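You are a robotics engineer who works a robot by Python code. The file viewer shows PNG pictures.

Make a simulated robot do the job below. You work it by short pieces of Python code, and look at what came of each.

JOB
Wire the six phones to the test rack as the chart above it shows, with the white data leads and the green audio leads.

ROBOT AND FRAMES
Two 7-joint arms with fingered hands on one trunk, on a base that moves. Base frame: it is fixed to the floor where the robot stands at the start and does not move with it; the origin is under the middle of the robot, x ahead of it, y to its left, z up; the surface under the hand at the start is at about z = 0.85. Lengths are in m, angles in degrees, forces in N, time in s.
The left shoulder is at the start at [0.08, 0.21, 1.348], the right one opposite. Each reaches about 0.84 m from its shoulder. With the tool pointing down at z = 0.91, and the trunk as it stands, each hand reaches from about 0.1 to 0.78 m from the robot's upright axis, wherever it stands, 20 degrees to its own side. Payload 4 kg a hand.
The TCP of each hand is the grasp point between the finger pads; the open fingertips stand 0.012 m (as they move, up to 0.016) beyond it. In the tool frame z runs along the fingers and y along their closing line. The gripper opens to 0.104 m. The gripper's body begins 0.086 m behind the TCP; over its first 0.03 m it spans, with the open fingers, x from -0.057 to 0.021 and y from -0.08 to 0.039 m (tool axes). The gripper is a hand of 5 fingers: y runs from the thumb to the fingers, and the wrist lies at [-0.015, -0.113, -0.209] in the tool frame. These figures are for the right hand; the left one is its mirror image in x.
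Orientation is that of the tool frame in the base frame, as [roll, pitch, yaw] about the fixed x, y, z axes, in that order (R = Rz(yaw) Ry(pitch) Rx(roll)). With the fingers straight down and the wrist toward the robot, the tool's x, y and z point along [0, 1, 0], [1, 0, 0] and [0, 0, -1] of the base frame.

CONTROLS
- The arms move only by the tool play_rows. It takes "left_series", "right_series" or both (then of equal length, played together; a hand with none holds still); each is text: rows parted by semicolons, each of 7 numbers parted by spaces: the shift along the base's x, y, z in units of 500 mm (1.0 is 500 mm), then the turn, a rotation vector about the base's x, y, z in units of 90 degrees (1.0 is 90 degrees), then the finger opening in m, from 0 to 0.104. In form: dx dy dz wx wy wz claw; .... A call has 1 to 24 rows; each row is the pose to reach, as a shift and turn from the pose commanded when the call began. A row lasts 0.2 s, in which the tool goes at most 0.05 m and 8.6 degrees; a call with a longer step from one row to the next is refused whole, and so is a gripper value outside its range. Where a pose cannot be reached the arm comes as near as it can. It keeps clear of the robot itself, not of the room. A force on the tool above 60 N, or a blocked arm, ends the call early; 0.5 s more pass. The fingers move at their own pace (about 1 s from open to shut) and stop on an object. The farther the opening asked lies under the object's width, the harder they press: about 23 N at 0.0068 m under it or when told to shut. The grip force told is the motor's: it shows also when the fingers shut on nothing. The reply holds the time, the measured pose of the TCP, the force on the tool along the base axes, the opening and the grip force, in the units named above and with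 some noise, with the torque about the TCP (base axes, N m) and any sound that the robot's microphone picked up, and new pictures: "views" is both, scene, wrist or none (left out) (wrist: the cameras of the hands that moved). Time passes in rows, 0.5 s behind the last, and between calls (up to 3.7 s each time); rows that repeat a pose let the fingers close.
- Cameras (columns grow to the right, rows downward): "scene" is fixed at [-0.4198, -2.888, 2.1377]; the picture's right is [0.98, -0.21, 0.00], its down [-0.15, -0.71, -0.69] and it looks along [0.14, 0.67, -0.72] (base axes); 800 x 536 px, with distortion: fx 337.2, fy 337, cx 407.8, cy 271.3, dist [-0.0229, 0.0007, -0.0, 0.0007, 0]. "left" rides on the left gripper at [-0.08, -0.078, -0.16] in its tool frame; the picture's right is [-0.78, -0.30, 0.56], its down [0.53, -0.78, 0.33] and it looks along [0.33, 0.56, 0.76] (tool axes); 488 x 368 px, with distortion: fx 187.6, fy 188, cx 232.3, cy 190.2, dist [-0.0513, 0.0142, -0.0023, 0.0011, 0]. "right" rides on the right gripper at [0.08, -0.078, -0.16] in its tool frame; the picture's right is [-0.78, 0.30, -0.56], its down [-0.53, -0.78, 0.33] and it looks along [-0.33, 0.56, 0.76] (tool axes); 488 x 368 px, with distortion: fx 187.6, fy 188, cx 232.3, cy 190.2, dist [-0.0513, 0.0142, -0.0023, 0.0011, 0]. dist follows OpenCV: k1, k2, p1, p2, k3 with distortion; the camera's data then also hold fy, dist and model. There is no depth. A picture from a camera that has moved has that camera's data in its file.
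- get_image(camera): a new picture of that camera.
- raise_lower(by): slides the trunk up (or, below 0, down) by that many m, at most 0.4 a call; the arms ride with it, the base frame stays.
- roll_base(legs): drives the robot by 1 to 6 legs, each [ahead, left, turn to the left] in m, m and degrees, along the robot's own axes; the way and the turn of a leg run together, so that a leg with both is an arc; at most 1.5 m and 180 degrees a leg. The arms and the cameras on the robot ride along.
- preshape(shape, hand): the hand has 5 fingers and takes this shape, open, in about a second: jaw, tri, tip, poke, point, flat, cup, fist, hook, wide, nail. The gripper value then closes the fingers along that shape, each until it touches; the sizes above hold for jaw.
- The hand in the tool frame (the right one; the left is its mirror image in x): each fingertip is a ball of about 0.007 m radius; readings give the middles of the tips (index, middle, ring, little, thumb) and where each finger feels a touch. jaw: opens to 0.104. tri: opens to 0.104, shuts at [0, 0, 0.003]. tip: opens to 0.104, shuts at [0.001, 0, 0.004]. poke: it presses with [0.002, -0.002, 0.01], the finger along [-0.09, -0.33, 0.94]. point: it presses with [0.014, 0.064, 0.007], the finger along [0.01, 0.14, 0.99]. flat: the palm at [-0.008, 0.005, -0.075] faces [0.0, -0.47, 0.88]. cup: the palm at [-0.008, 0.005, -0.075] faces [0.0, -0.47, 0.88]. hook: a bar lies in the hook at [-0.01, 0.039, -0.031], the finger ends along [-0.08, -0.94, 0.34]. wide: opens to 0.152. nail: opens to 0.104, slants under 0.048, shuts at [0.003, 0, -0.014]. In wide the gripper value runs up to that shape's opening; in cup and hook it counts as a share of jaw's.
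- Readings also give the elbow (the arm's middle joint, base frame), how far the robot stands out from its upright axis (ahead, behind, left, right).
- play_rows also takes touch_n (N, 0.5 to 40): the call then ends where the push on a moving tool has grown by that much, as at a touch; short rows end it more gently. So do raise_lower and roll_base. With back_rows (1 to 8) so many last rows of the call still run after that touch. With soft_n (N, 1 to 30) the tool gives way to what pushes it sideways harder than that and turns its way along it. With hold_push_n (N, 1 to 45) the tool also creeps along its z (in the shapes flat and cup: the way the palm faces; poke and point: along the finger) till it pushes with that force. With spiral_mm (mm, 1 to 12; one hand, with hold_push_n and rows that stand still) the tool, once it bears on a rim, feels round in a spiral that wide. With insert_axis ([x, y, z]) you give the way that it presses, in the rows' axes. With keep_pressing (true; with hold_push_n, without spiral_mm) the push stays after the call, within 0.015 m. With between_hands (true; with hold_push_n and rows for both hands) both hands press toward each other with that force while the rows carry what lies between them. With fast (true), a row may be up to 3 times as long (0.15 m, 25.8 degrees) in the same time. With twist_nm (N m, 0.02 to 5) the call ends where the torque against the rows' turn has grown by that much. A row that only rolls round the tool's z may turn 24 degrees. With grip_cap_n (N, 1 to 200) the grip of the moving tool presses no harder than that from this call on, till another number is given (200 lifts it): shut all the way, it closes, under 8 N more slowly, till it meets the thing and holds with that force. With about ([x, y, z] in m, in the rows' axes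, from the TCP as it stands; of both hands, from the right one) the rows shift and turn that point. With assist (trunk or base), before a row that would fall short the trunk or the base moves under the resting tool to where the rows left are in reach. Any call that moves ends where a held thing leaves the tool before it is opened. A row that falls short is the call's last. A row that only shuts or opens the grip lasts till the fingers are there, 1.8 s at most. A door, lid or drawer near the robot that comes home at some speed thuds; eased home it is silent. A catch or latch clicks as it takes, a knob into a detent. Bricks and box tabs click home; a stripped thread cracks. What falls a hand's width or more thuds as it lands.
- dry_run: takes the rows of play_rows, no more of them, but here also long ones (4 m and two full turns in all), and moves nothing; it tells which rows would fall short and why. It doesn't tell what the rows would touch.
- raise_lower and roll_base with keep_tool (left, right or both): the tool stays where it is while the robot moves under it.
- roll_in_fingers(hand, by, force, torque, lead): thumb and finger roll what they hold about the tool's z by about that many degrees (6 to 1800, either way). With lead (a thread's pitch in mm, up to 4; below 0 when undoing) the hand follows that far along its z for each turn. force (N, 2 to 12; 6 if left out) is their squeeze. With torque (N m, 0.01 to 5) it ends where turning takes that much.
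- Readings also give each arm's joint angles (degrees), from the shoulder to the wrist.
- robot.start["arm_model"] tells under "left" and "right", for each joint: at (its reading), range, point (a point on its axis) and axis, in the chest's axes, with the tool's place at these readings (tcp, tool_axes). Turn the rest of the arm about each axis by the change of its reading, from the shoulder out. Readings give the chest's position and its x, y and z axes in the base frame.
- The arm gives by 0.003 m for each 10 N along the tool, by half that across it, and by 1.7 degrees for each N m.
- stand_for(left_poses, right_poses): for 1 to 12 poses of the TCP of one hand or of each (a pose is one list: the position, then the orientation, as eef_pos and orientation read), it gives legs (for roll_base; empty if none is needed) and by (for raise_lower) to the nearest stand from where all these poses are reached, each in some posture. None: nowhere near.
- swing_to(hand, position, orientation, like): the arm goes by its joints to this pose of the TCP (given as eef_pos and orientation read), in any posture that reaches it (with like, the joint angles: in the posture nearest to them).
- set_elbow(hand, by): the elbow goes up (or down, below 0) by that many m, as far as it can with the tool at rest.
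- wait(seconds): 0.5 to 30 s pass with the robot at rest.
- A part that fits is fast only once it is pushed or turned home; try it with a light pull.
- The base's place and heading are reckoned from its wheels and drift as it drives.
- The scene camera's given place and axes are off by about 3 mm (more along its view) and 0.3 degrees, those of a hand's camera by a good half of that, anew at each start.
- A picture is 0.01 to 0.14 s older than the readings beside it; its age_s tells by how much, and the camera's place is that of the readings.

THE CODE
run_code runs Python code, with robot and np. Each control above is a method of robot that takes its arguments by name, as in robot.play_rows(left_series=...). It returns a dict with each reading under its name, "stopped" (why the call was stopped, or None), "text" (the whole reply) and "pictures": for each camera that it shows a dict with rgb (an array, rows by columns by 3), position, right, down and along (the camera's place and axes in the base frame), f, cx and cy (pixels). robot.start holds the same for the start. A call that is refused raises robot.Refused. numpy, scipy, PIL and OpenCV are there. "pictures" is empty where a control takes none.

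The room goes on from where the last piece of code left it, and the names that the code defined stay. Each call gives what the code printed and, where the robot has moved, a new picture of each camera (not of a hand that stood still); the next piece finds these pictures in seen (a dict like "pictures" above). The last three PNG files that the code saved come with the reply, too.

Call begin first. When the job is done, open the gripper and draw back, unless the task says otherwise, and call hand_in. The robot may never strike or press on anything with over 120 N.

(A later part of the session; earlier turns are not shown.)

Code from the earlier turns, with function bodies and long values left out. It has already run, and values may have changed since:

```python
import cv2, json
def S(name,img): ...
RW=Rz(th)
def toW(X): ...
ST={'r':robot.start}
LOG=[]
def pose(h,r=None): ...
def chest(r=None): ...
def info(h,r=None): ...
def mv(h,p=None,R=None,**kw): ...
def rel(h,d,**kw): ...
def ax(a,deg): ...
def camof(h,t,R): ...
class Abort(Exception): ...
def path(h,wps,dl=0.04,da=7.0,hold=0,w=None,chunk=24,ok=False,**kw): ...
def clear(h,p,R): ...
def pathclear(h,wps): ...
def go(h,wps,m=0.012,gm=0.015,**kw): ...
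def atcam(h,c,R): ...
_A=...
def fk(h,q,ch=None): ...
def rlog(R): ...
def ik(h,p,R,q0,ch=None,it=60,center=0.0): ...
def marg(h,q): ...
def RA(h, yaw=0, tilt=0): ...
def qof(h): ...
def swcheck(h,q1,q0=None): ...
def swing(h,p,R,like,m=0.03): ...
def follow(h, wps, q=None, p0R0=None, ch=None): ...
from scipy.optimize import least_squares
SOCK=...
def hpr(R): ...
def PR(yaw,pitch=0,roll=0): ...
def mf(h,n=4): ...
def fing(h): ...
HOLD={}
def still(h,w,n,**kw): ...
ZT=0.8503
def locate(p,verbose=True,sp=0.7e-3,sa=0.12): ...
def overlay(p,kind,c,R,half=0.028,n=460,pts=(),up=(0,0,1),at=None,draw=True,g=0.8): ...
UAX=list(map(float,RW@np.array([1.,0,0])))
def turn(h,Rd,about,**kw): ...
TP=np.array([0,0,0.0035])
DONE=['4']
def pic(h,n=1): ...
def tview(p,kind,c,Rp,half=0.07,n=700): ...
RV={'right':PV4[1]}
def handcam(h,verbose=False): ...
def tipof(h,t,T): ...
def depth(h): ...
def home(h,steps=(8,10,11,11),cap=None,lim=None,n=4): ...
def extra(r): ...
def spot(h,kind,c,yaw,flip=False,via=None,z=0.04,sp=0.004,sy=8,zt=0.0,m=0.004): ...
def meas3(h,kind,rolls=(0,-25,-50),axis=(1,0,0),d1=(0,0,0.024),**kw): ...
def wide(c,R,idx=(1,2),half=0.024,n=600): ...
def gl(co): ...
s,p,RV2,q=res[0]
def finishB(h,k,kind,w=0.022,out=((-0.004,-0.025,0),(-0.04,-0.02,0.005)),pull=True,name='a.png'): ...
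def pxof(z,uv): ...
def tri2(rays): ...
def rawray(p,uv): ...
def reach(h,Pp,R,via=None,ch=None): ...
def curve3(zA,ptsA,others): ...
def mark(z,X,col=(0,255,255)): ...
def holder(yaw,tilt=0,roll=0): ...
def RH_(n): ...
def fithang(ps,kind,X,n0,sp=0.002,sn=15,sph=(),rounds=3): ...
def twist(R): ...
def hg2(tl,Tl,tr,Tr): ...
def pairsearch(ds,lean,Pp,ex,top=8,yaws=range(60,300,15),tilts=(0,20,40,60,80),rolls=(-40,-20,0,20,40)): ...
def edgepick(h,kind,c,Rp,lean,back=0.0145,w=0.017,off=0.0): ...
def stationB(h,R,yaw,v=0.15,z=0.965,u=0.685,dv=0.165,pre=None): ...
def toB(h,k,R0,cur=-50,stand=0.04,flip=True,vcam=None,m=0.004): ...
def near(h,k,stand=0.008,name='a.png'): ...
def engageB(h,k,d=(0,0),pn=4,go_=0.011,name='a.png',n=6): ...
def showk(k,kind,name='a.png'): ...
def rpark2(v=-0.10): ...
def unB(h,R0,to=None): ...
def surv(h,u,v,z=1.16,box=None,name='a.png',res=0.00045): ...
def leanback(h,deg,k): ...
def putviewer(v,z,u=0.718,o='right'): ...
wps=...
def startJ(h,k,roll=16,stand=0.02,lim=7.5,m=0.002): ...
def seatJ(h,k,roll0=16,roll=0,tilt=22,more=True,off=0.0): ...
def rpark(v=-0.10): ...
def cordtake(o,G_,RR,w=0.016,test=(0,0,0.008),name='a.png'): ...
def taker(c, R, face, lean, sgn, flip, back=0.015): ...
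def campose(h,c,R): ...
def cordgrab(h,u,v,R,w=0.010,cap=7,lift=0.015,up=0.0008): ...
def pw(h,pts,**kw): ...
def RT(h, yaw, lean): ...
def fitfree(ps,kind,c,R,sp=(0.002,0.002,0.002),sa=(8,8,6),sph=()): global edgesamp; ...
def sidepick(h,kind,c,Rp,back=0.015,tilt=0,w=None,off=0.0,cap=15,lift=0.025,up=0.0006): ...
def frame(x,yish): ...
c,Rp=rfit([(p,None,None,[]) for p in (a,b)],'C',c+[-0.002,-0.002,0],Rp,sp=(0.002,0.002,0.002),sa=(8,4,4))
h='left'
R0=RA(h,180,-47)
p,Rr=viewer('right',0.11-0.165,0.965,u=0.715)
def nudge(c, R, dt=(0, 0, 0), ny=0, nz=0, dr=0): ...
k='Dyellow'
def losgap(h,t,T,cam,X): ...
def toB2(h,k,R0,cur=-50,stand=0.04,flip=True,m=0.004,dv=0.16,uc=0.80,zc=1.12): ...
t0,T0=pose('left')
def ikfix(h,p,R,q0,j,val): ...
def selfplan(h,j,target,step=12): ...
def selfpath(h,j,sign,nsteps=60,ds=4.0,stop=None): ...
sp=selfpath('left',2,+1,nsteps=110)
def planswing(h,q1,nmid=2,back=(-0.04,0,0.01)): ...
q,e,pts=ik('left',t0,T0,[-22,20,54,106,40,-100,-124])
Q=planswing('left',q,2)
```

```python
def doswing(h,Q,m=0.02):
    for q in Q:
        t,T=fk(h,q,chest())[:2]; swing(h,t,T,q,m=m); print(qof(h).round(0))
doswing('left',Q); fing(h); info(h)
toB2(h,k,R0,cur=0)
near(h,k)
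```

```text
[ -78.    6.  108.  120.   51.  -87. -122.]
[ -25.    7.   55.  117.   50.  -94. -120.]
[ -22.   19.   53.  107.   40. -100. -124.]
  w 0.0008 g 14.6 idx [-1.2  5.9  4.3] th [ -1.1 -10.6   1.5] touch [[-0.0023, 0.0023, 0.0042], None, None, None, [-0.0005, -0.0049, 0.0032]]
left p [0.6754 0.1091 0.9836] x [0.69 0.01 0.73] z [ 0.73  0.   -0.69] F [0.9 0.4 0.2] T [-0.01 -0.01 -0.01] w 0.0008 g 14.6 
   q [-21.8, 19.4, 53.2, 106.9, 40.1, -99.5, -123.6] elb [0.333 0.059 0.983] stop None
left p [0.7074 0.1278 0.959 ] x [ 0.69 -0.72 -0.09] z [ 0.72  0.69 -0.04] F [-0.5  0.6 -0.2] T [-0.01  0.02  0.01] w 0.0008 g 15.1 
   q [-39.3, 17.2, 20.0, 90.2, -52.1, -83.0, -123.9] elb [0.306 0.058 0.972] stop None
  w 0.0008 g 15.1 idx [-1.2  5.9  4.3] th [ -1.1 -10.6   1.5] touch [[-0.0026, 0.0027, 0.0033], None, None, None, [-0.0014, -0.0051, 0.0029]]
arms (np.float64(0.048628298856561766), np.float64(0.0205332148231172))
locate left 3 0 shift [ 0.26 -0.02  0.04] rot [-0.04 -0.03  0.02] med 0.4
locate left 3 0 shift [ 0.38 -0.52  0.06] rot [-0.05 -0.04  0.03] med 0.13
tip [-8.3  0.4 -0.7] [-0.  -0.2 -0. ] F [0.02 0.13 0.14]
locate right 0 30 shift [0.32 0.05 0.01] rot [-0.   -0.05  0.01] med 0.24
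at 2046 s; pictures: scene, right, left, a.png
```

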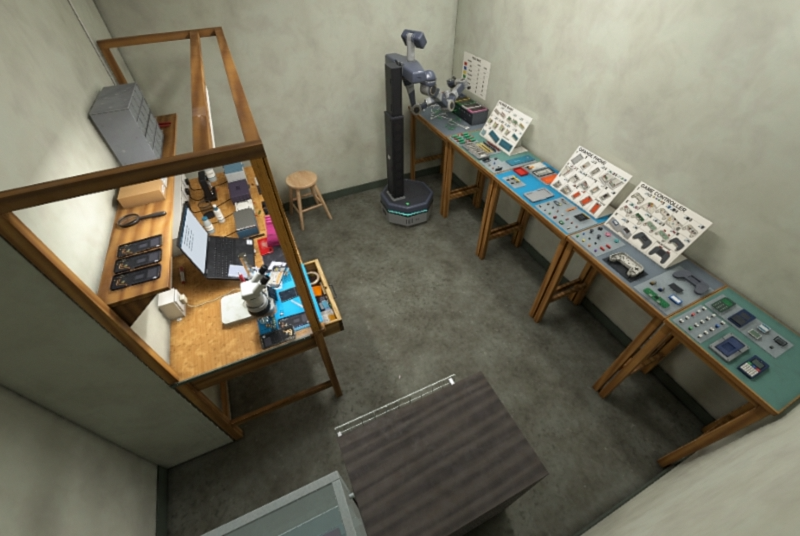

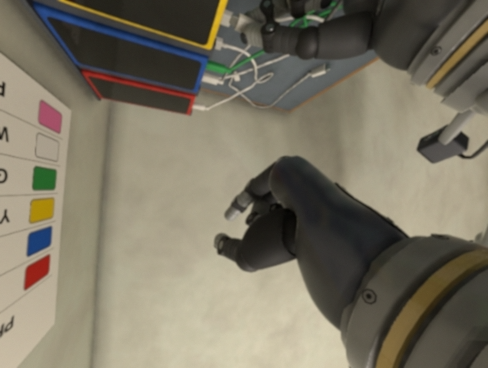

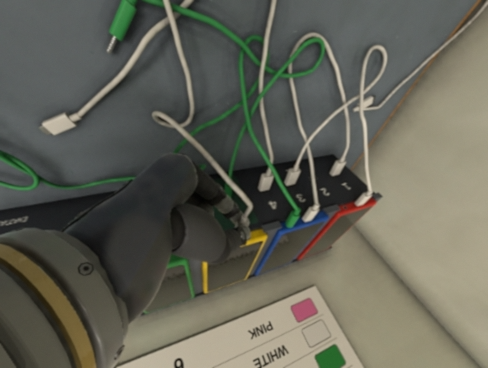

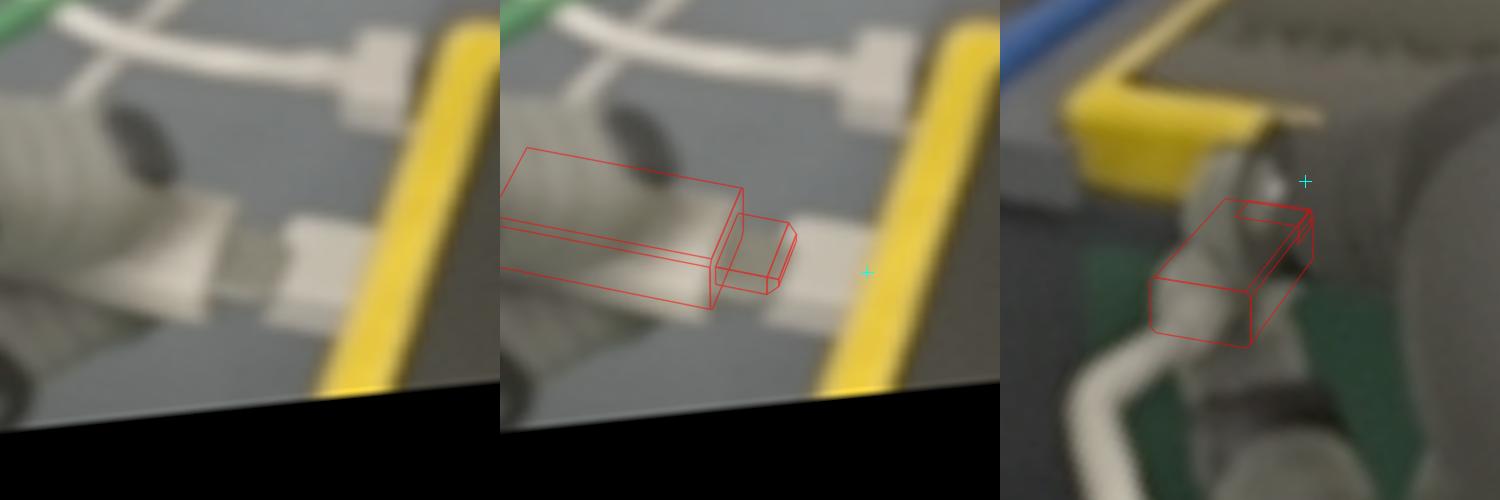

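```python
t0,T0=pose('right'); cam=camof('right',t0,T0)[0]; Rv=ax([1,0,0],-14)@T0; pv,_=atcam('right',cam+[0,0,0.012],Rv); print(hg2(*pose('left'),pv,Rv),clear('right',pv,Rv))
if hg2(*pose('left'),pv,Rv)[0]>0.012: go('right',[(pv,Rv)],gm=0.01,hold=2)
a,t1,T1=handcam(h,True); b=locate(pic('right',3)); kind_,cl,Rl=HOLD[h]; c,R=t1+T1@cl,T1@Rl
print((tipof(h,t1,T1)[0]-SOCK[k])*1000, a['position']-c, b['position']-c)
S('a.png',np.vstack([np.hstack([overlay(b,'C',c,R,0.016,560,draw=d,g=0.8,at=c-R[:,0]*0.003,pts=[SOCK[k]] if d else []),overlay(a,'C',c,R,0.016,560,draw=d,g=0.7,at=c-R[:,0]*0.023,pts=[c-R[:,0]*0.031] if d else [])]) for d in (False,True)]))
```

```text
(np.float64(0.04176599673928931), np.int64(11), np.int64(10)) (np.float64(0.098), np.int64(12), 'back')
locate left 3 0 shift [ 0.36 -0.53  0.1 ] rot [-0.05 -0.04  0.03] med 0.13
locate right 0 35 shift [ 0.44 -0.06 -0.15] rot [ 0.02 -0.02 -0.  ] med 0.25
[-8.3951  0.3016 -0.7447] [-0.1775 -0.0601  0.0878] [ 0.0475 -0.1599  0.1696]
at 2047 s; pictures: scene, right, a.png
```

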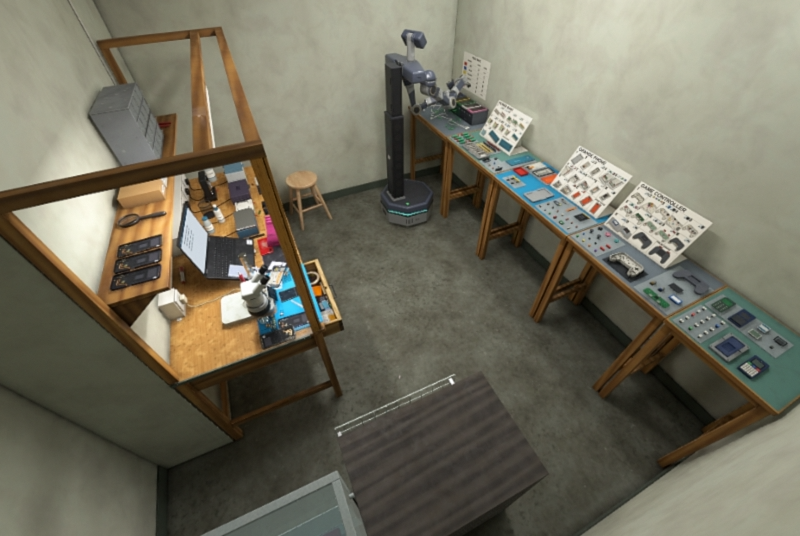

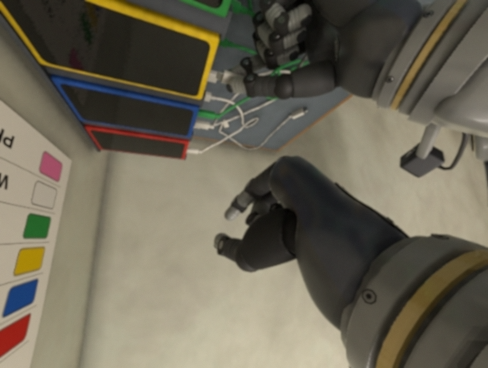

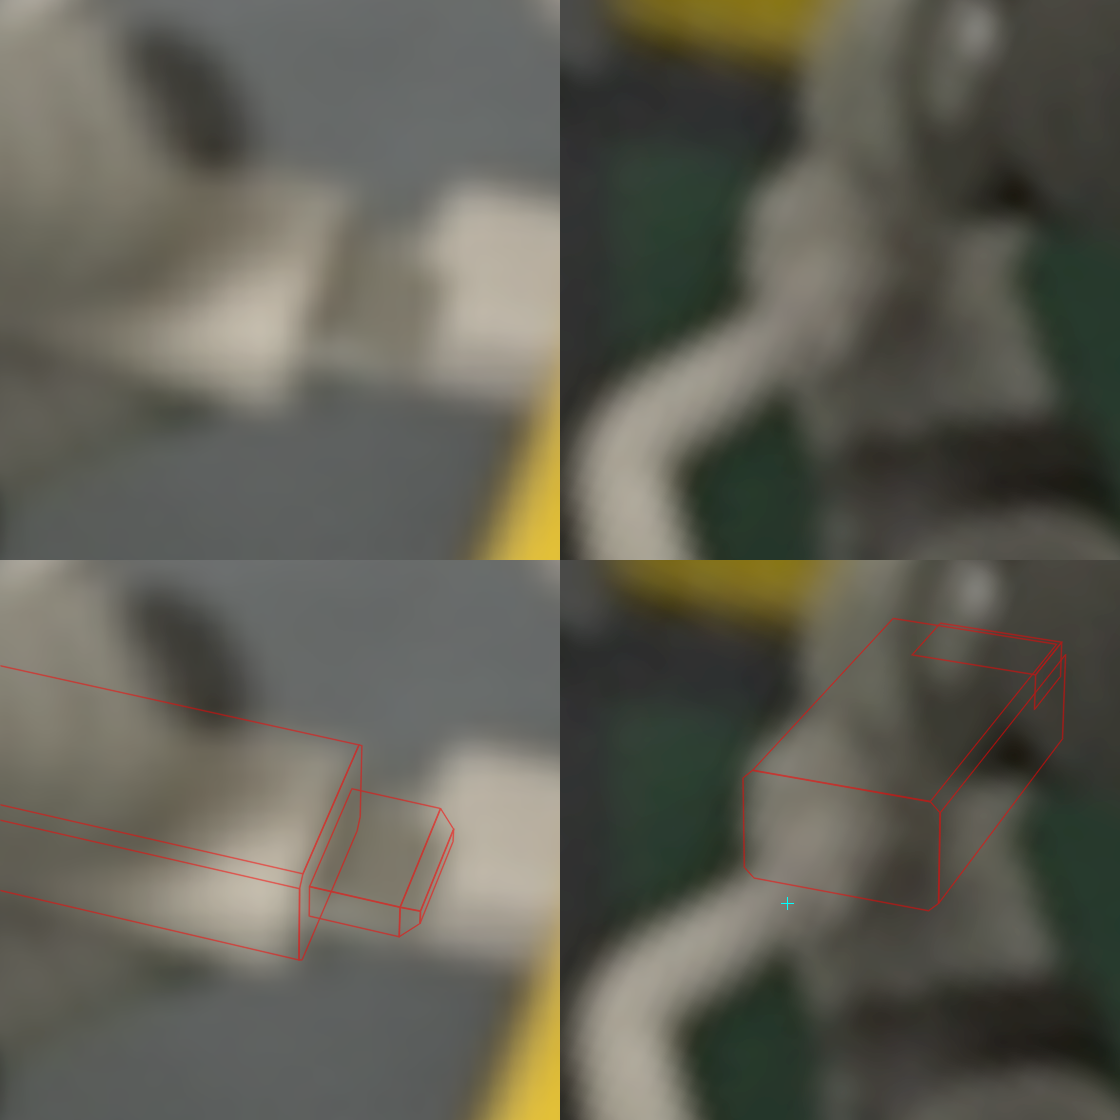

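```python
D=engageB(h,k,(0.0002,0.0007))
```

```text
before [-4.4  0.9  0.3]
STOPPED stopped in row 11 (left hand): the force on the tool changed by as much as was asked; the commanded pose now lies on the row's line, as far along as the tool got
touch [1.2 0.2 0.6] {}
push [ 1.6 -0.   0.7] [-2.9  0.2 -0.1] {}
  w 0.0007 g 14.7 idx [-1.4  6.1  3.8] th [ -1.9 -10.3   2.2] touch [[-0.0006, 0.0015, 0.0037], None, None, None, [-0.0015, -0.0048, 0.0031]]
at 2052 s; pictures: scene, left, a.png
```

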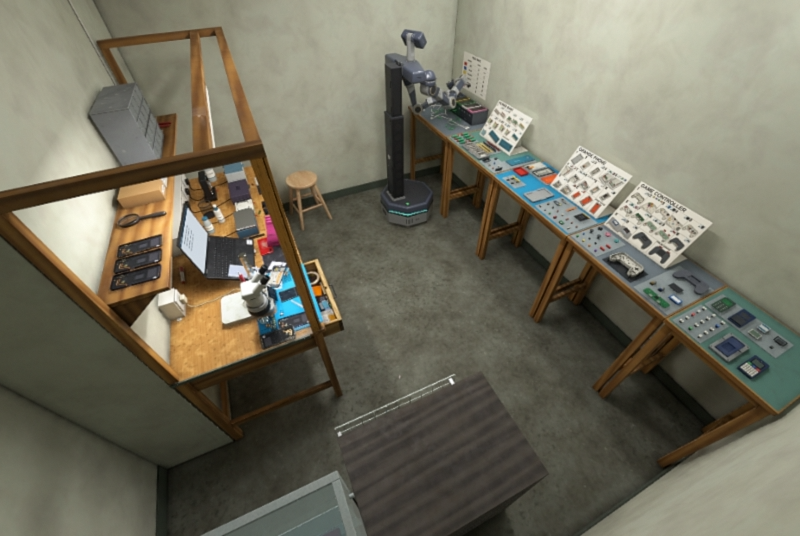

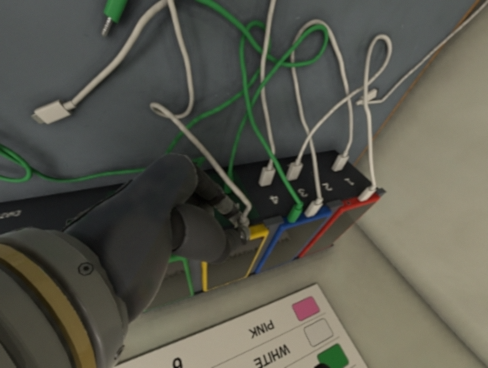

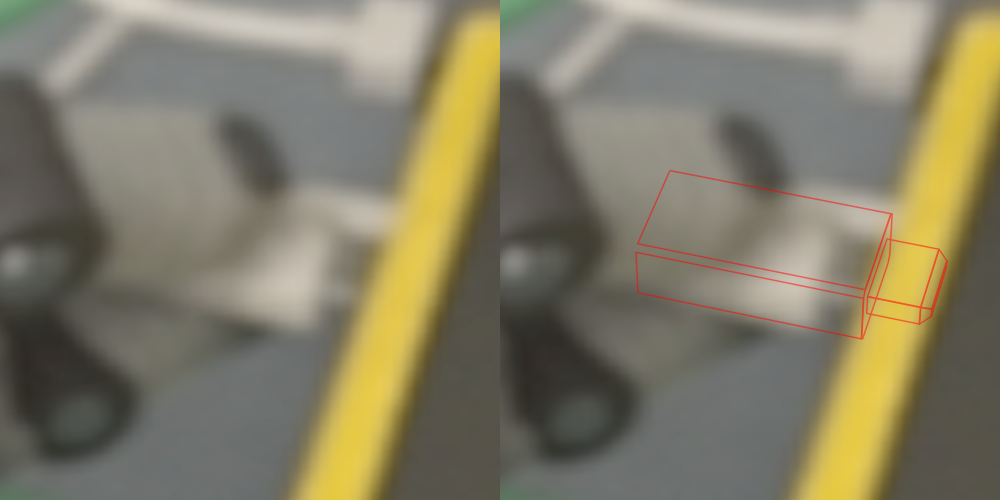

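```python
ok=home(h,steps=(5.5,7),lim=9.5); D=depth(h)
if not ok and D[0]>2.6: ok=home(h,steps=(8.5,10,11,12,13),lim=9.5,cap=20)
print(ok); showk(k,'C')
```

```text
5.5 None [ 2.4 -0.1  0.4] [-4.8 -0.1 -0.2] {}
7 None [ 2.6 -0.8  0.7] [-5.6  0.3  0.4] {}
  w 0.0007 g 15.1 idx [-2.   5.9  4.3] th [ -1.9 -10.3   2.2] touch [[-0.0011, 0.0024, 0.0035], None, None, None, [-0.0012, -0.0053, 0.0033]]
  w 0.0011 g 19.9 idx [-1.7  4.6  4. ] th [-0.4 -9.9  2. ] touch [[-0.0016, 0.0022, 0.0037], None, None, None, [-0.0011, -0.0056, 0.0024]]
8.5 None [ 3.  -0.3  0.8] [-7.2 -0.4  0.2] {}
10 None [ 3.6 -0.4  0.6] [-9.2  0.  -0.6] {}
11 None [ 3.6 -0.4  0.6] [-10.   -0.2   0.2] {}
12 None [ 3.7 -0.7  0.6] [-11.6  -0.1  -0.3] {}
13 None [ 4.2 -0.4  0.4] [-12.6  -0.3  -0.2] {}
  w 0.0007 g 20.3 idx [-0.9  3.9  3.7] th [-1.1 -9.8  2.5] touch [[-0.0011, 0.0023, 0.004], None, None, None, [-0.0011, -0.0049, 0.0029]]
False
at 2060 s; pictures: scene, a.png
```

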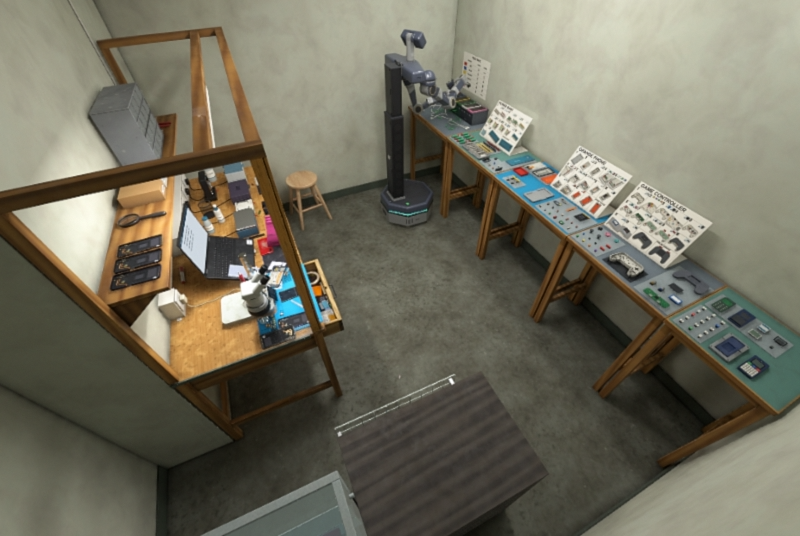

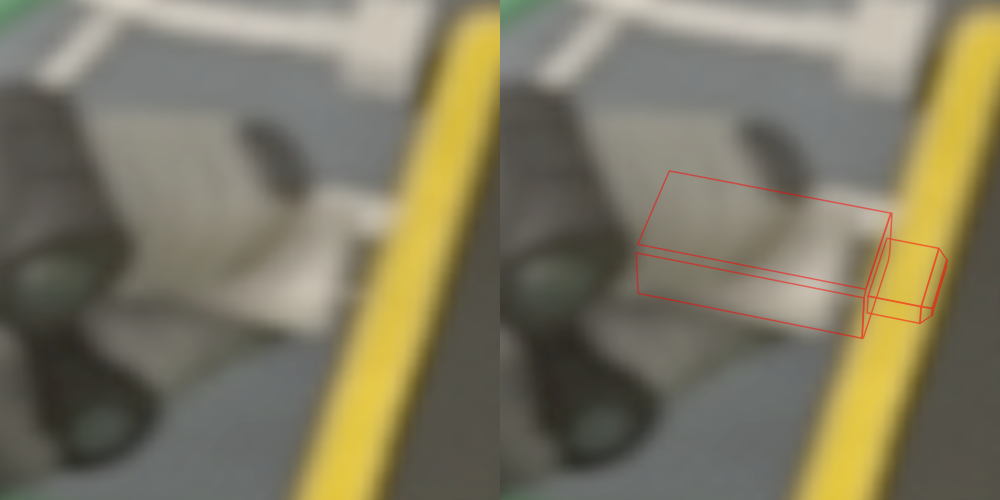

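```python
r=still(h,0.0,4,hold_push_n=9,insert_axis=UAX); print(mf(h,4),depth(h).round(1))
def rock(h,k,axis,degs,pn=9):
    cur=0
    for g in degs:
        about=SOCK[k]+[0.001,0,0]
        r=turn(h,ax(axis,g-cur),about,hold=1); cur=g
        r=still(h,0.0,4,hold_push_n=pn,insert_axis=UAX); D=depth(h); print(axis,g,D.round(1),toW(r[h+'_mean force']).round(1),toW(r[h+'_torque']).round(2),extra(r))
        if 'snap' in str(extra(r)) or any('snap' in str(x.get('heard','')) for x in LOG[-3:]): return True,cur
    return False,cur
ok,cur=rock(h,k,[1,0,0],(5,-5,0))
showk(k,'C'); fing(h)
```

```text
[-9.16 -0.24 -0.22] [4.  0.1 0.5]
[1, 0, 0] 5 [ 4.5  0.3 -0.1] [-8.7 -0.1  0.5] [-0.03 -0.    0.05] {}
[1, 0, 0] -5 [ 4.4 -0.3  0.9] [-8.9 -0.1 -0.2] [-0.05 -0.02  0.01] {}
[1, 0, 0] 0 [ 5.  -1.3  0.8] [-8.5 -0.3 -0.3] [-0.05 -0.07  0.04] {}
  w 0.0008 g 20.1 idx [-1.7  5.3  4.2] th [  0.  -10.7   3.2] touch [[-0.0019, 0.0017, 0.0044], None, None, None, [0.0001, -0.0054, 0.0034]]
at 2068 s; pictures: scene, a.png
```

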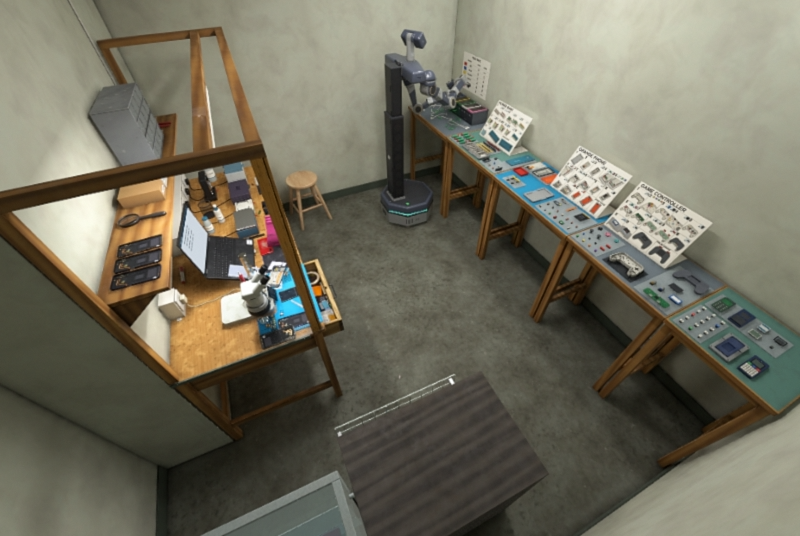

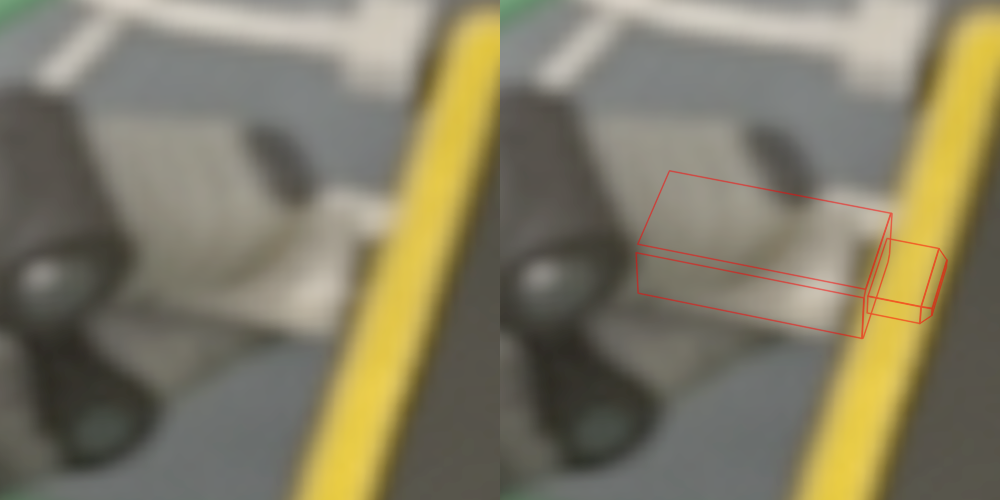

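```python
rel(h,[0,0.0008,-0.0004],hold=1)
ok=home(h,steps=(11,13,14.5,16),lim=9.5,cap=23); print(ok); showk(k,'C')
```

```text
w 0.0008 g 23.3 idx [-1.7  5.3  4.2] th [  0.1 -10.3   1.6] touch [[-0.0018, 0.0019, 0.0042], None, None, None, [0.0001, -0.0051, 0.0024]]
11 None [ 5.5 -0.7  0.4] [-9.9 -1.3  0.4] {}
13 None [ 5.3 -1.6  0.7] [-11.6  -1.2   0.5] {}
14.5 None [ 6.  -1.1  0. ] [-13.5  -1.4   0.9] {}
16 None [ 6.2 -1.5  0.2] [-15.   -1.5   1. ] {}
  w 0.0008 g 22.9 idx [-1.7  5.3  4.2] th [ -1.1 -10.4   2.1] touch [[-0.0022, 0.0018, 0.0049], None, None, None, [-0.0011, -0.0056, 0.0029]]
False
at 2073 s; pictures: scene, a.png
```

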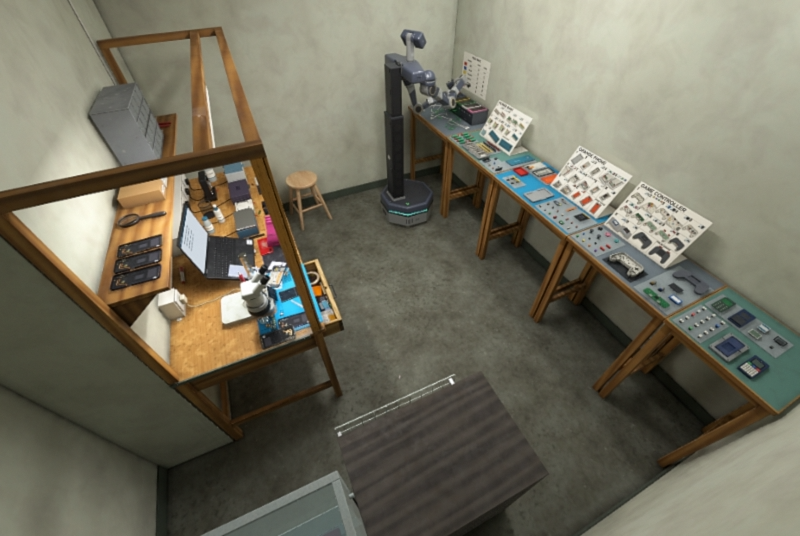

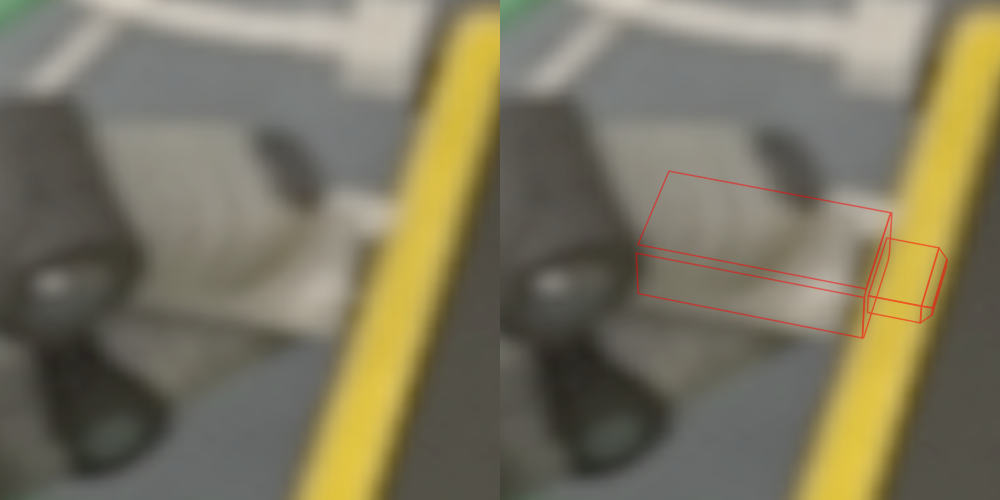

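```python
r=still(h,0.0,4,hold_push_n=6,insert_axis=UAX); print(mf(h,4),depth(h).round(1))
for i in range(3):
    rel(h,[0,0.0009,0.0002],dl=0.0005,hold=2); F=mf(h,4); print(F,depth(h).round(1),extra(ST['r']))
    if F[1]<-2.3: break
showk(k,'C'); fing(h)
```

```text
[-6.8  -0.94 -0.13] [ 4.6 -1.7  0.8]
[-7.09 -1.47 -0.29] [ 4.7 -1.3  0.9] {}
[-7.3  -2.04 -0.35] [ 4.9 -0.8  0.6] {}
[-6.83 -3.03 -0.16] [ 4.5 -0.4  0.9] {}
  w 0.0007 g 23.0 idx [-1.7  5.3  4.2] th [-0.1 -9.7  1.6] touch [[-0.0024, 0.0018, 0.0037], None, None, None, [0.0007, -0.0054, 0.0023]]
at 2080 s; pictures: scene, a.png
```

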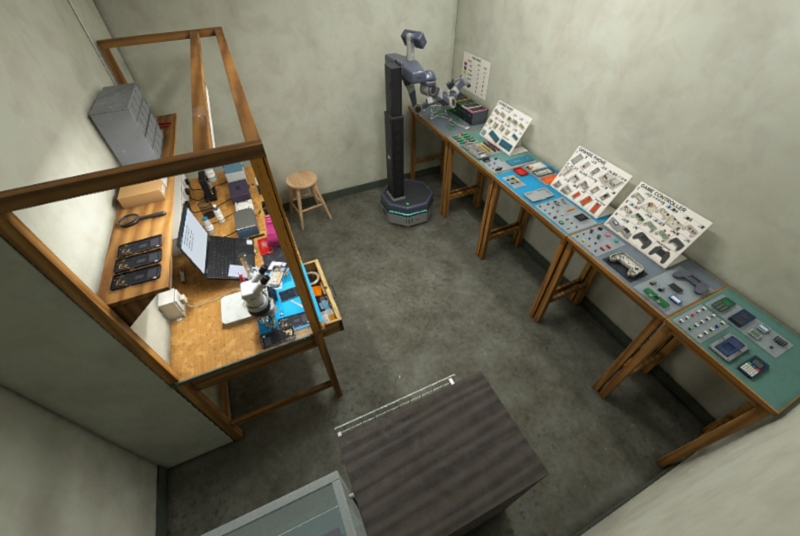

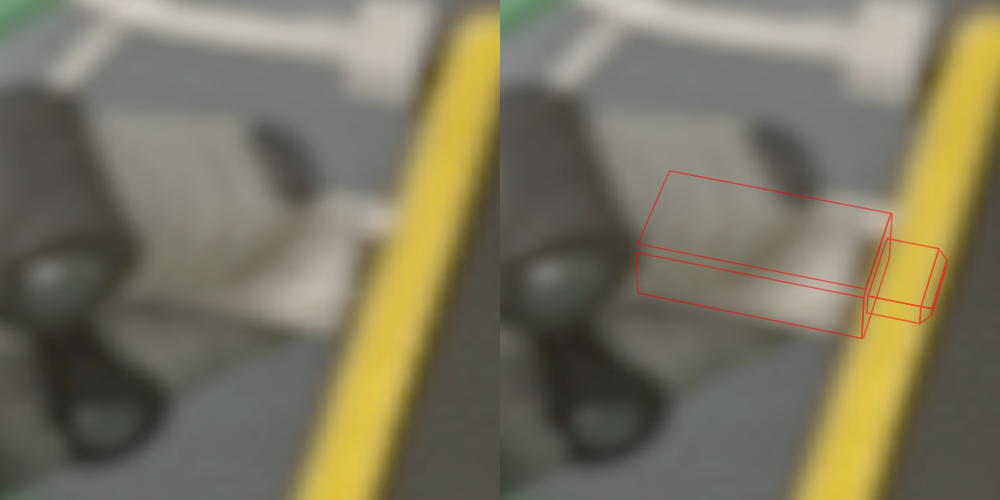

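```python
def homeax(h,steps,deg=0,lim=9.5,n=4,degz=0):
    axv=list(map(float,RW@PR(deg,degz)[:,0]))
    for pn in steps:
        r=still(h,0.0,n,hold_push_n=pn,insert_axis=axv); D=depth(h); print(pn,r['stopped'],D.round(1),toW(r[h+'_mean force']).round(1),extra(r))
        if 'snap' in str(extra(r)): fing(h); return True
        if r['stopped'] or D[0]>lim: break
    fing(h); return False
ok=homeax(h,(10,12,14,16,17.5),deg=8); print(ok); showk(k,'C')
```

```text
10 None [ 4.7 -0.4  1.1] [-8.2 -3.3 -0.1] {}
12 None [5.3 0.2 0.9] [-10.5  -3.6  -0.4] {}
14 None [6.  0.6 0.6] [-12.6  -3.9  -0.2] {}
16 None [6.7 0.5 0.5] [-14.   -3.7  -0.4] {}
17.5 None [9.2 1.3 0.3] [-13.6  -2.7   0.1] {'heard': 'snap'}
  w 0.0008 g 22.8 idx [-1.6  6.1  4.2] th [-0.4 -9.7  2.3] touch [[-0.0025, 0.0016, 0.0036], None, None, None, [-0.0017, -0.0042, 0.0027]]
True
at 2086 s; pictures: scene, left, a.png
```

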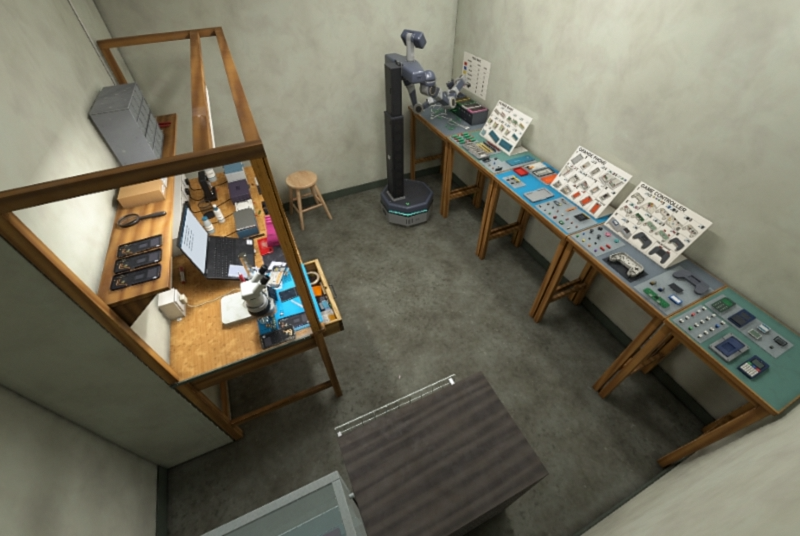

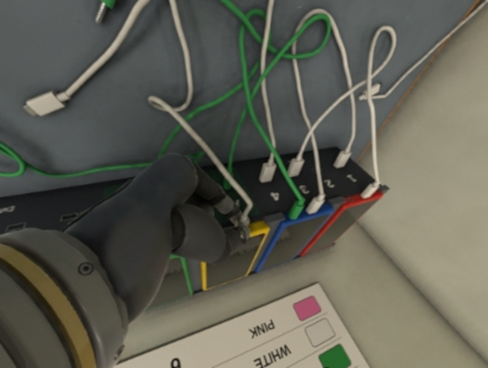

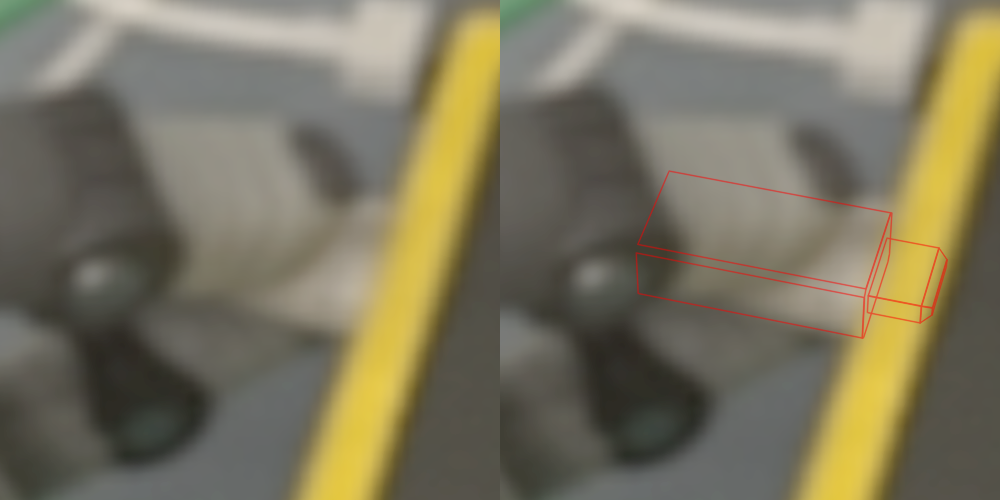

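```python
rel(h,[-0.002,-0.0012,0],dl=0.001,hold=1)
finishB(h,k,'C'); DONE.append(k); print(DONE); info(h); info('right')
```

```text
pull [-4.8  1.1  1.2] [ 0.4 -0.7 -0.5] {}
{}
  w 0.0235 g 0.0 idx [ 0.1 17.5  3.9] th [  0.  -18.8   2.7] touch None
['4', '3', '1', 'Dblue', 'Dred', 'A', 'B', 'C', 'Ablue', 'Dyellow']
left p [0.706  0.0866 0.9669] x [ 0.68 -0.73 -0.08] z [ 0.73  0.69 -0.04] F [-0.  -0.2 -0.1] T [ 0.03 -0.02  0.02] w 0.0235 g 0.0 
   q [-41.2, 20.5, 15.5, 87.4, -53.7, -87.9, -120.2] elb [0.317 0.047 0.98 ] stop None
right p [0.7382 0.1558 1.1203] x [ 0.88 -0.16 -0.45] z [0.25 0.96 0.13] F [-0.1 -0.1  0.9] T [-0.02 -0.03  0.03] w 0.0174 g 0.1 
   q [-19.4, 59.6, -21.2, 49.0, 73.5, -69.8, 149.7] elb [ 0.494 -0.238  1.101] stop None
at 2093 s; pictures: scene, left, a.png
```

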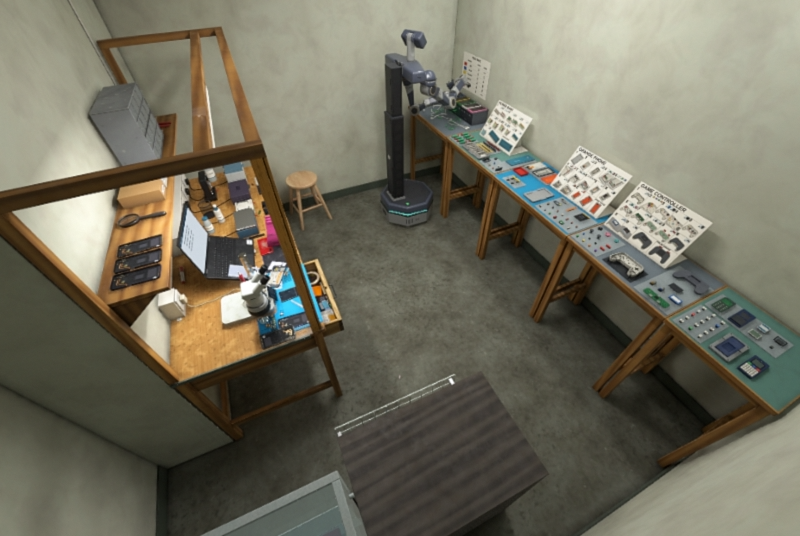

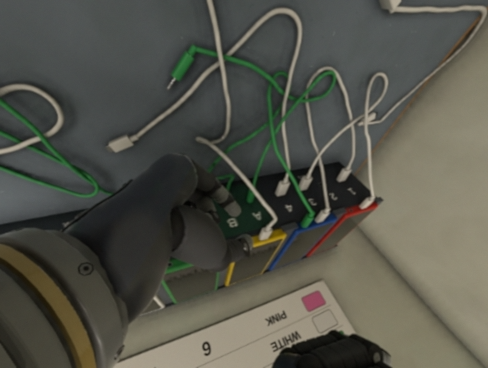

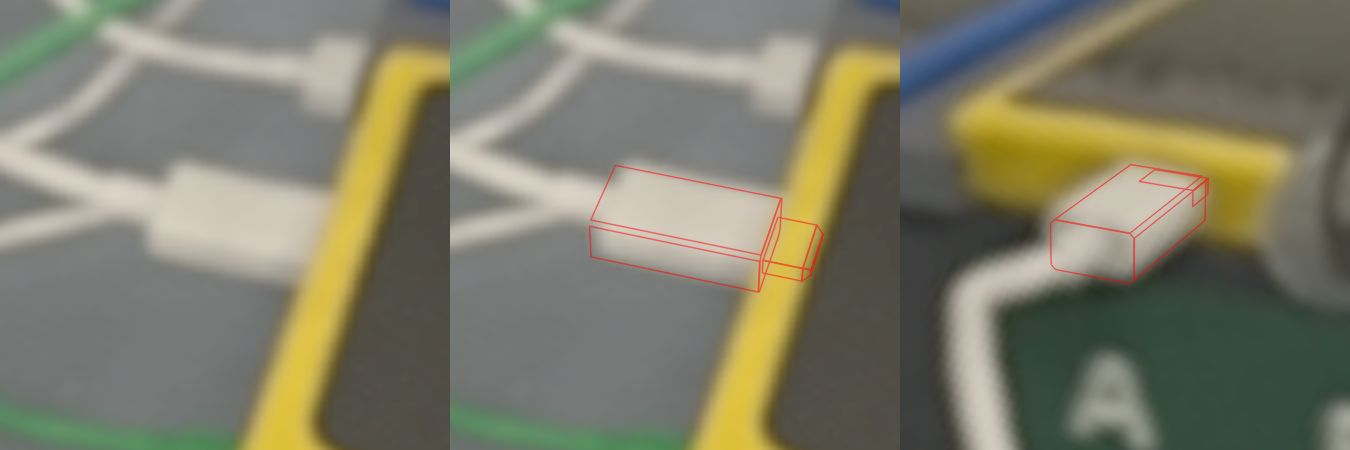

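```python
p0,T0=pose('right')
go('right',[(p0+[-0.01,-0.10,0.05],T0),([0.66,-0.05,1.17],RV2),([0.52,-0.12,1.10],RV['right'])],m=0.004,gm=0.012,chunk=8); info('right')
p0,T0=pose(h)
wps=[(p0+[-0.04,0,0.04],T0),([0.65,0.10,1.02],ax([1,0,0],45)@R0),([0.63,0.11,1.02],RA(h,-150,-25)),([0.61,0.12,1.0],RA(h,-100,-5))]
print(follow(h,wps)); go(h,wps,m=0.004,gm=0.01,chunk=6,hold=1); info(h)
a=surv('left',0.62,0.05,box=(0.44,0.78,-0.20,0.32)); info('left')
```

```text
Traceback (most recent call last):
  File "code305", line 2, in <module>
    go('right',[(p0+[-0.01,-0.10,0.05],T0),([0.66,-0.05,1.17],RV2),([0.52,-0.12,1.10],RV['right'])],m=0.004,gm=0.012,chunk=8); info('right')
    ~~^^^^^^^^^^^^^^^^^^^^^^^^^^^^^^^^^^^^^^^^^^^^^^^^^^^^^^^^^^^^^^^^^^^^^^^^^^^^^^^^^^^^^^^^^^^^^^^^^^^^^^^^^^^^^^^^^^^^^^^
  File "code10", line 34, in go
    if c[0]<m or g<gm: raise Abort(f'clearance {c} handgap {g}')
                       ^^^^^^^^^^^^^^^^^^^^^^^^^^^^^^^^^^^^^^^^^
Abort: clearance (np.float64(0.015), np.int64(12), 'sign') handgap -0.042
at 2093 s; pictures: none, as the robot has not moved
```

```python
p0,T0=pose('right')
go('right',[(p0+[0.0,-0.08,0.06],T0)],m=0.004,gm=0.012,chunk=8)
p0,T0=pose(h)
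wps=[(p0+[-0.04,0.02,0.03],T0),([0.65,0.13,1.01],ax([1,0,0],45)@R0),([0.63,0.15,1.01],RA(h,-150,-25)),([0.61,0.15,1.0],RA(h,-100,-5))]
print(follow(h,wps),pathclear(h,wps)); go(h,wps,m=0.004,gm=0.01,chunk=6,hold=1); info(h)
go('right',[([0.64,-0.05,1.16],RV2),([0.52,-0.12,1.08],RV['right'])],m=0.004,gm=0.012,chunk=8); info('right')
a=surv('left',0.62,0.05,box=(0.44,0.78,-0.20,0.32)); info('left')
```

```text
(array([ -41.5098,   32.1457,   67.0463,  122.1124,   -9.8185, -101.7557,  -46.8383]), np.float64(2.618928188658515)) ((np.float64(0.064), np.int64(0), 'rack'), np.float64(0.076))
left p [0.6108 0.1515 0.9985] x [0.17 0.98 0.08] z [ 0.01  0.08 -1.  ] F [ 0.1  0.2 -0.1] T [-0.01  0.04  0.03] w 0.0234 g 0.0 
   q [-43.0, 33.4, 69.2, 122.6, -10.9, -101.8, -48.0] elb [ 0.359 -0.015  1.014] stop None
right p [ 0.5191 -0.1179  1.0791] x [0.99 0.13 0.05] z [-0.14  0.83  0.54] F [ 0.4  0.  -0.3] T [ 0.04 -0.02 -0.05] w 0.0174 g 0.0 
   q [16.0, 3.8, -8.0, 101.0, 90.1, -106.3, 101.0] elb [ 0.251 -0.314  0.967] stop None
left p [0.6186 0.1392 0.9932] x [-0.16  0.98  0.07] z [-0.37  0.   -0.93] F [ 0.5  0.7 -0.4] T [-0.03  0.02  0.01] w 0.0234 g 0.0 
   q [-37.0, 45.9, 56.8, 104.9, -41.5, -108.6, -28.8] elb [ 0.407 -0.029  1.052] stop None
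at 2107 s; pictures: scene, right, left, a.png
```

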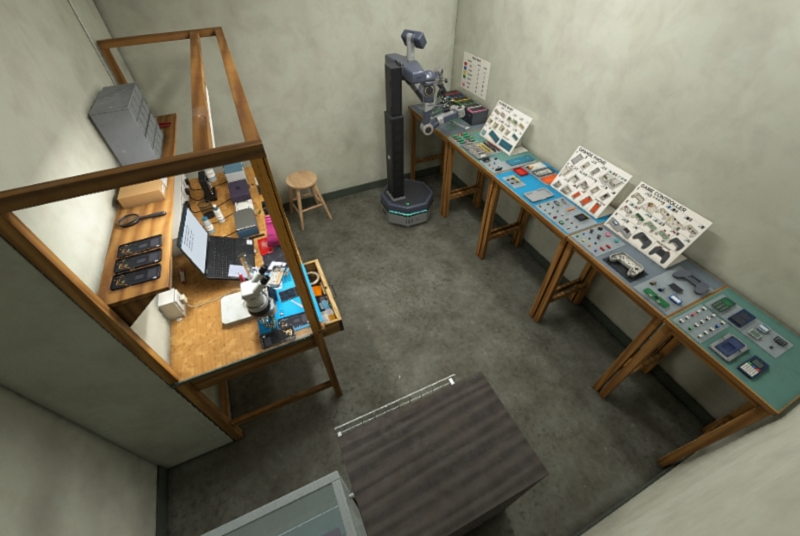

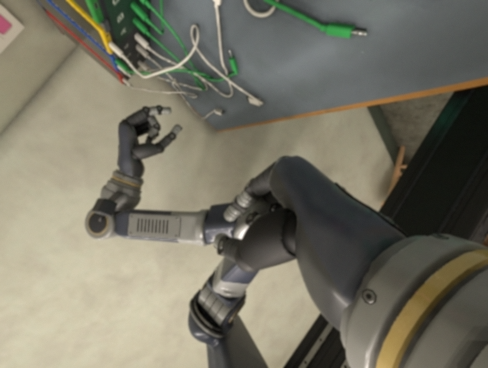

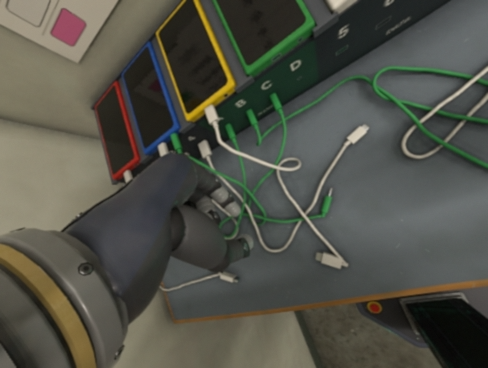

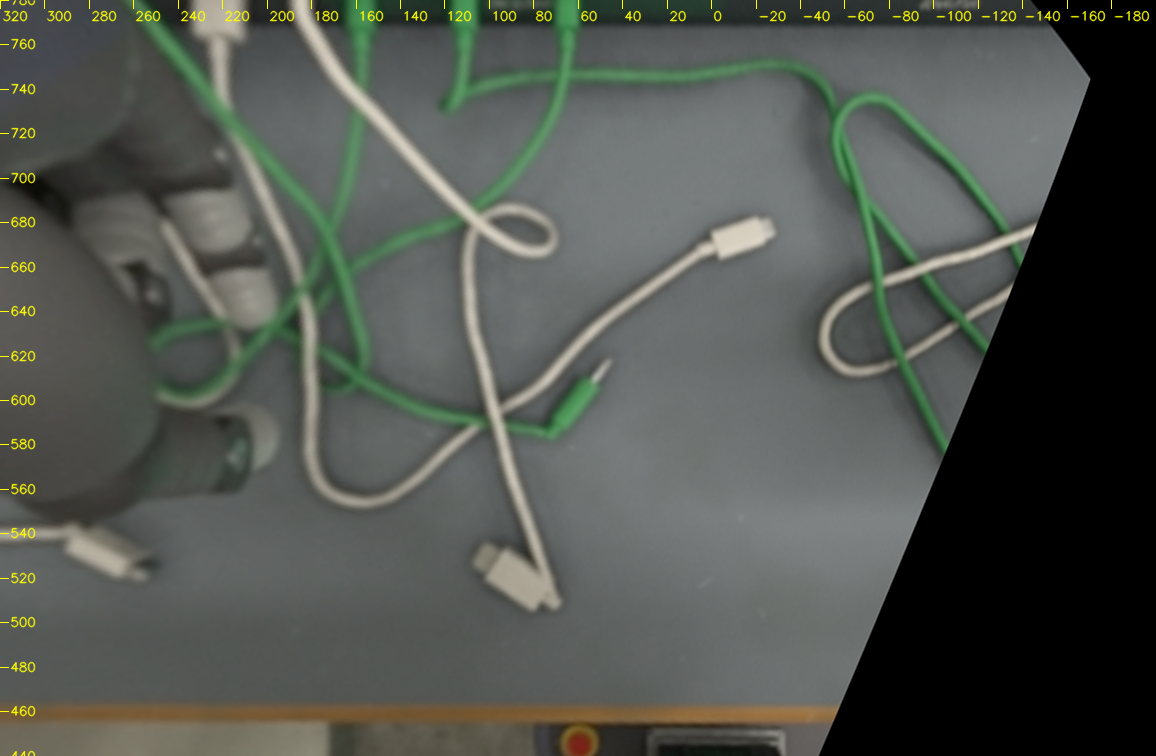

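```python
def sweep(h,pts,R,tn=3,up=0.03,z=0.0006):
    still(h,0.0,2,grip_cap_n=5)
    f=lambda p,dz:np.array([p[0],p[1],ZT+0.0085+dz])-R@TP
    go(h,[(f(pts[0],0.06),R),(f(pts[0],0.016),R)],m=0.002,gm=0.008,chunk=8,hold=2,dl=0.025)
    r=mv(h,f(pts[0],-0.004),R,dl=0.0012,touch_n=1.5,ok=True); dz=(pose(h)[0]-f(pts[0],0))[2]; print('touched',round(dz*1000,1))
    if dz>0.0022: rel(h,[0,0,0.02]); raise Abort('stopped high')
    rel(h,[0,0,z],hold=1); t0=pose(h)[0]
    r=path(h,[(t0+[p[0]-pts[0][0],p[1]-pts[0][1],0],None) for p in pts[1:]],dl=0.004,touch_n=tn,ok=True); print(mf(h,3))
    rel(h,[0,0,up],dl=0.012,hold=1)
sweep(h,[(0.634,0.016),(0.655,0.040),(0.648,0.062)],RA(h,-40,5))
still(h,0.014,2)
p,c,Rp=spot(h,'J',np.array([0.608,0.054,ZT+0.0046]),-42,z=0.05); print(c,hpr(Rp))
S('a.png',tview(p,'J',c,Rp,0.09,700))
```

```text
Traceback (most recent call last):
  File "code307", line 10, in <module>
    sweep(h,[(0.634,0.016),(0.655,0.040),(0.648,0.062)],RA(h,-40,5))
    ~~~~~^^^^^^^^^^^^^^^^^^^^^^^^^^^^^^^^^^^^^^^^^^^^^^^^^^^^^^^^^^^
  File "code307", line 4, in sweep
    go(h,[(f(pts[0],0.06),R),(f(pts[0],0.016),R)],m=0.002,gm=0.008,chunk=8,hold=2,dl=0.025)
    ~~^^^^^^^^^^^^^^^^^^^^^^^^^^^^^^^^^^^^^^^^^^^^^^^^^^^^^^^^^^^^^^^^^^^^^^^^^^^^^^^^^^^^^
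  File "code10", line 34, in go
    if c[0]<m or g<gm: raise Abort(f'clearance {c} handgap {g}')
                       ^^^^^^^^^^^^^^^^^^^^^^^^^^^^^^^^^^^^^^^^^
Abort: clearance (np.float64(0.016), np.int64(0), 'table') handgap -0.002
at 2109 s; pictures: scene, left
```

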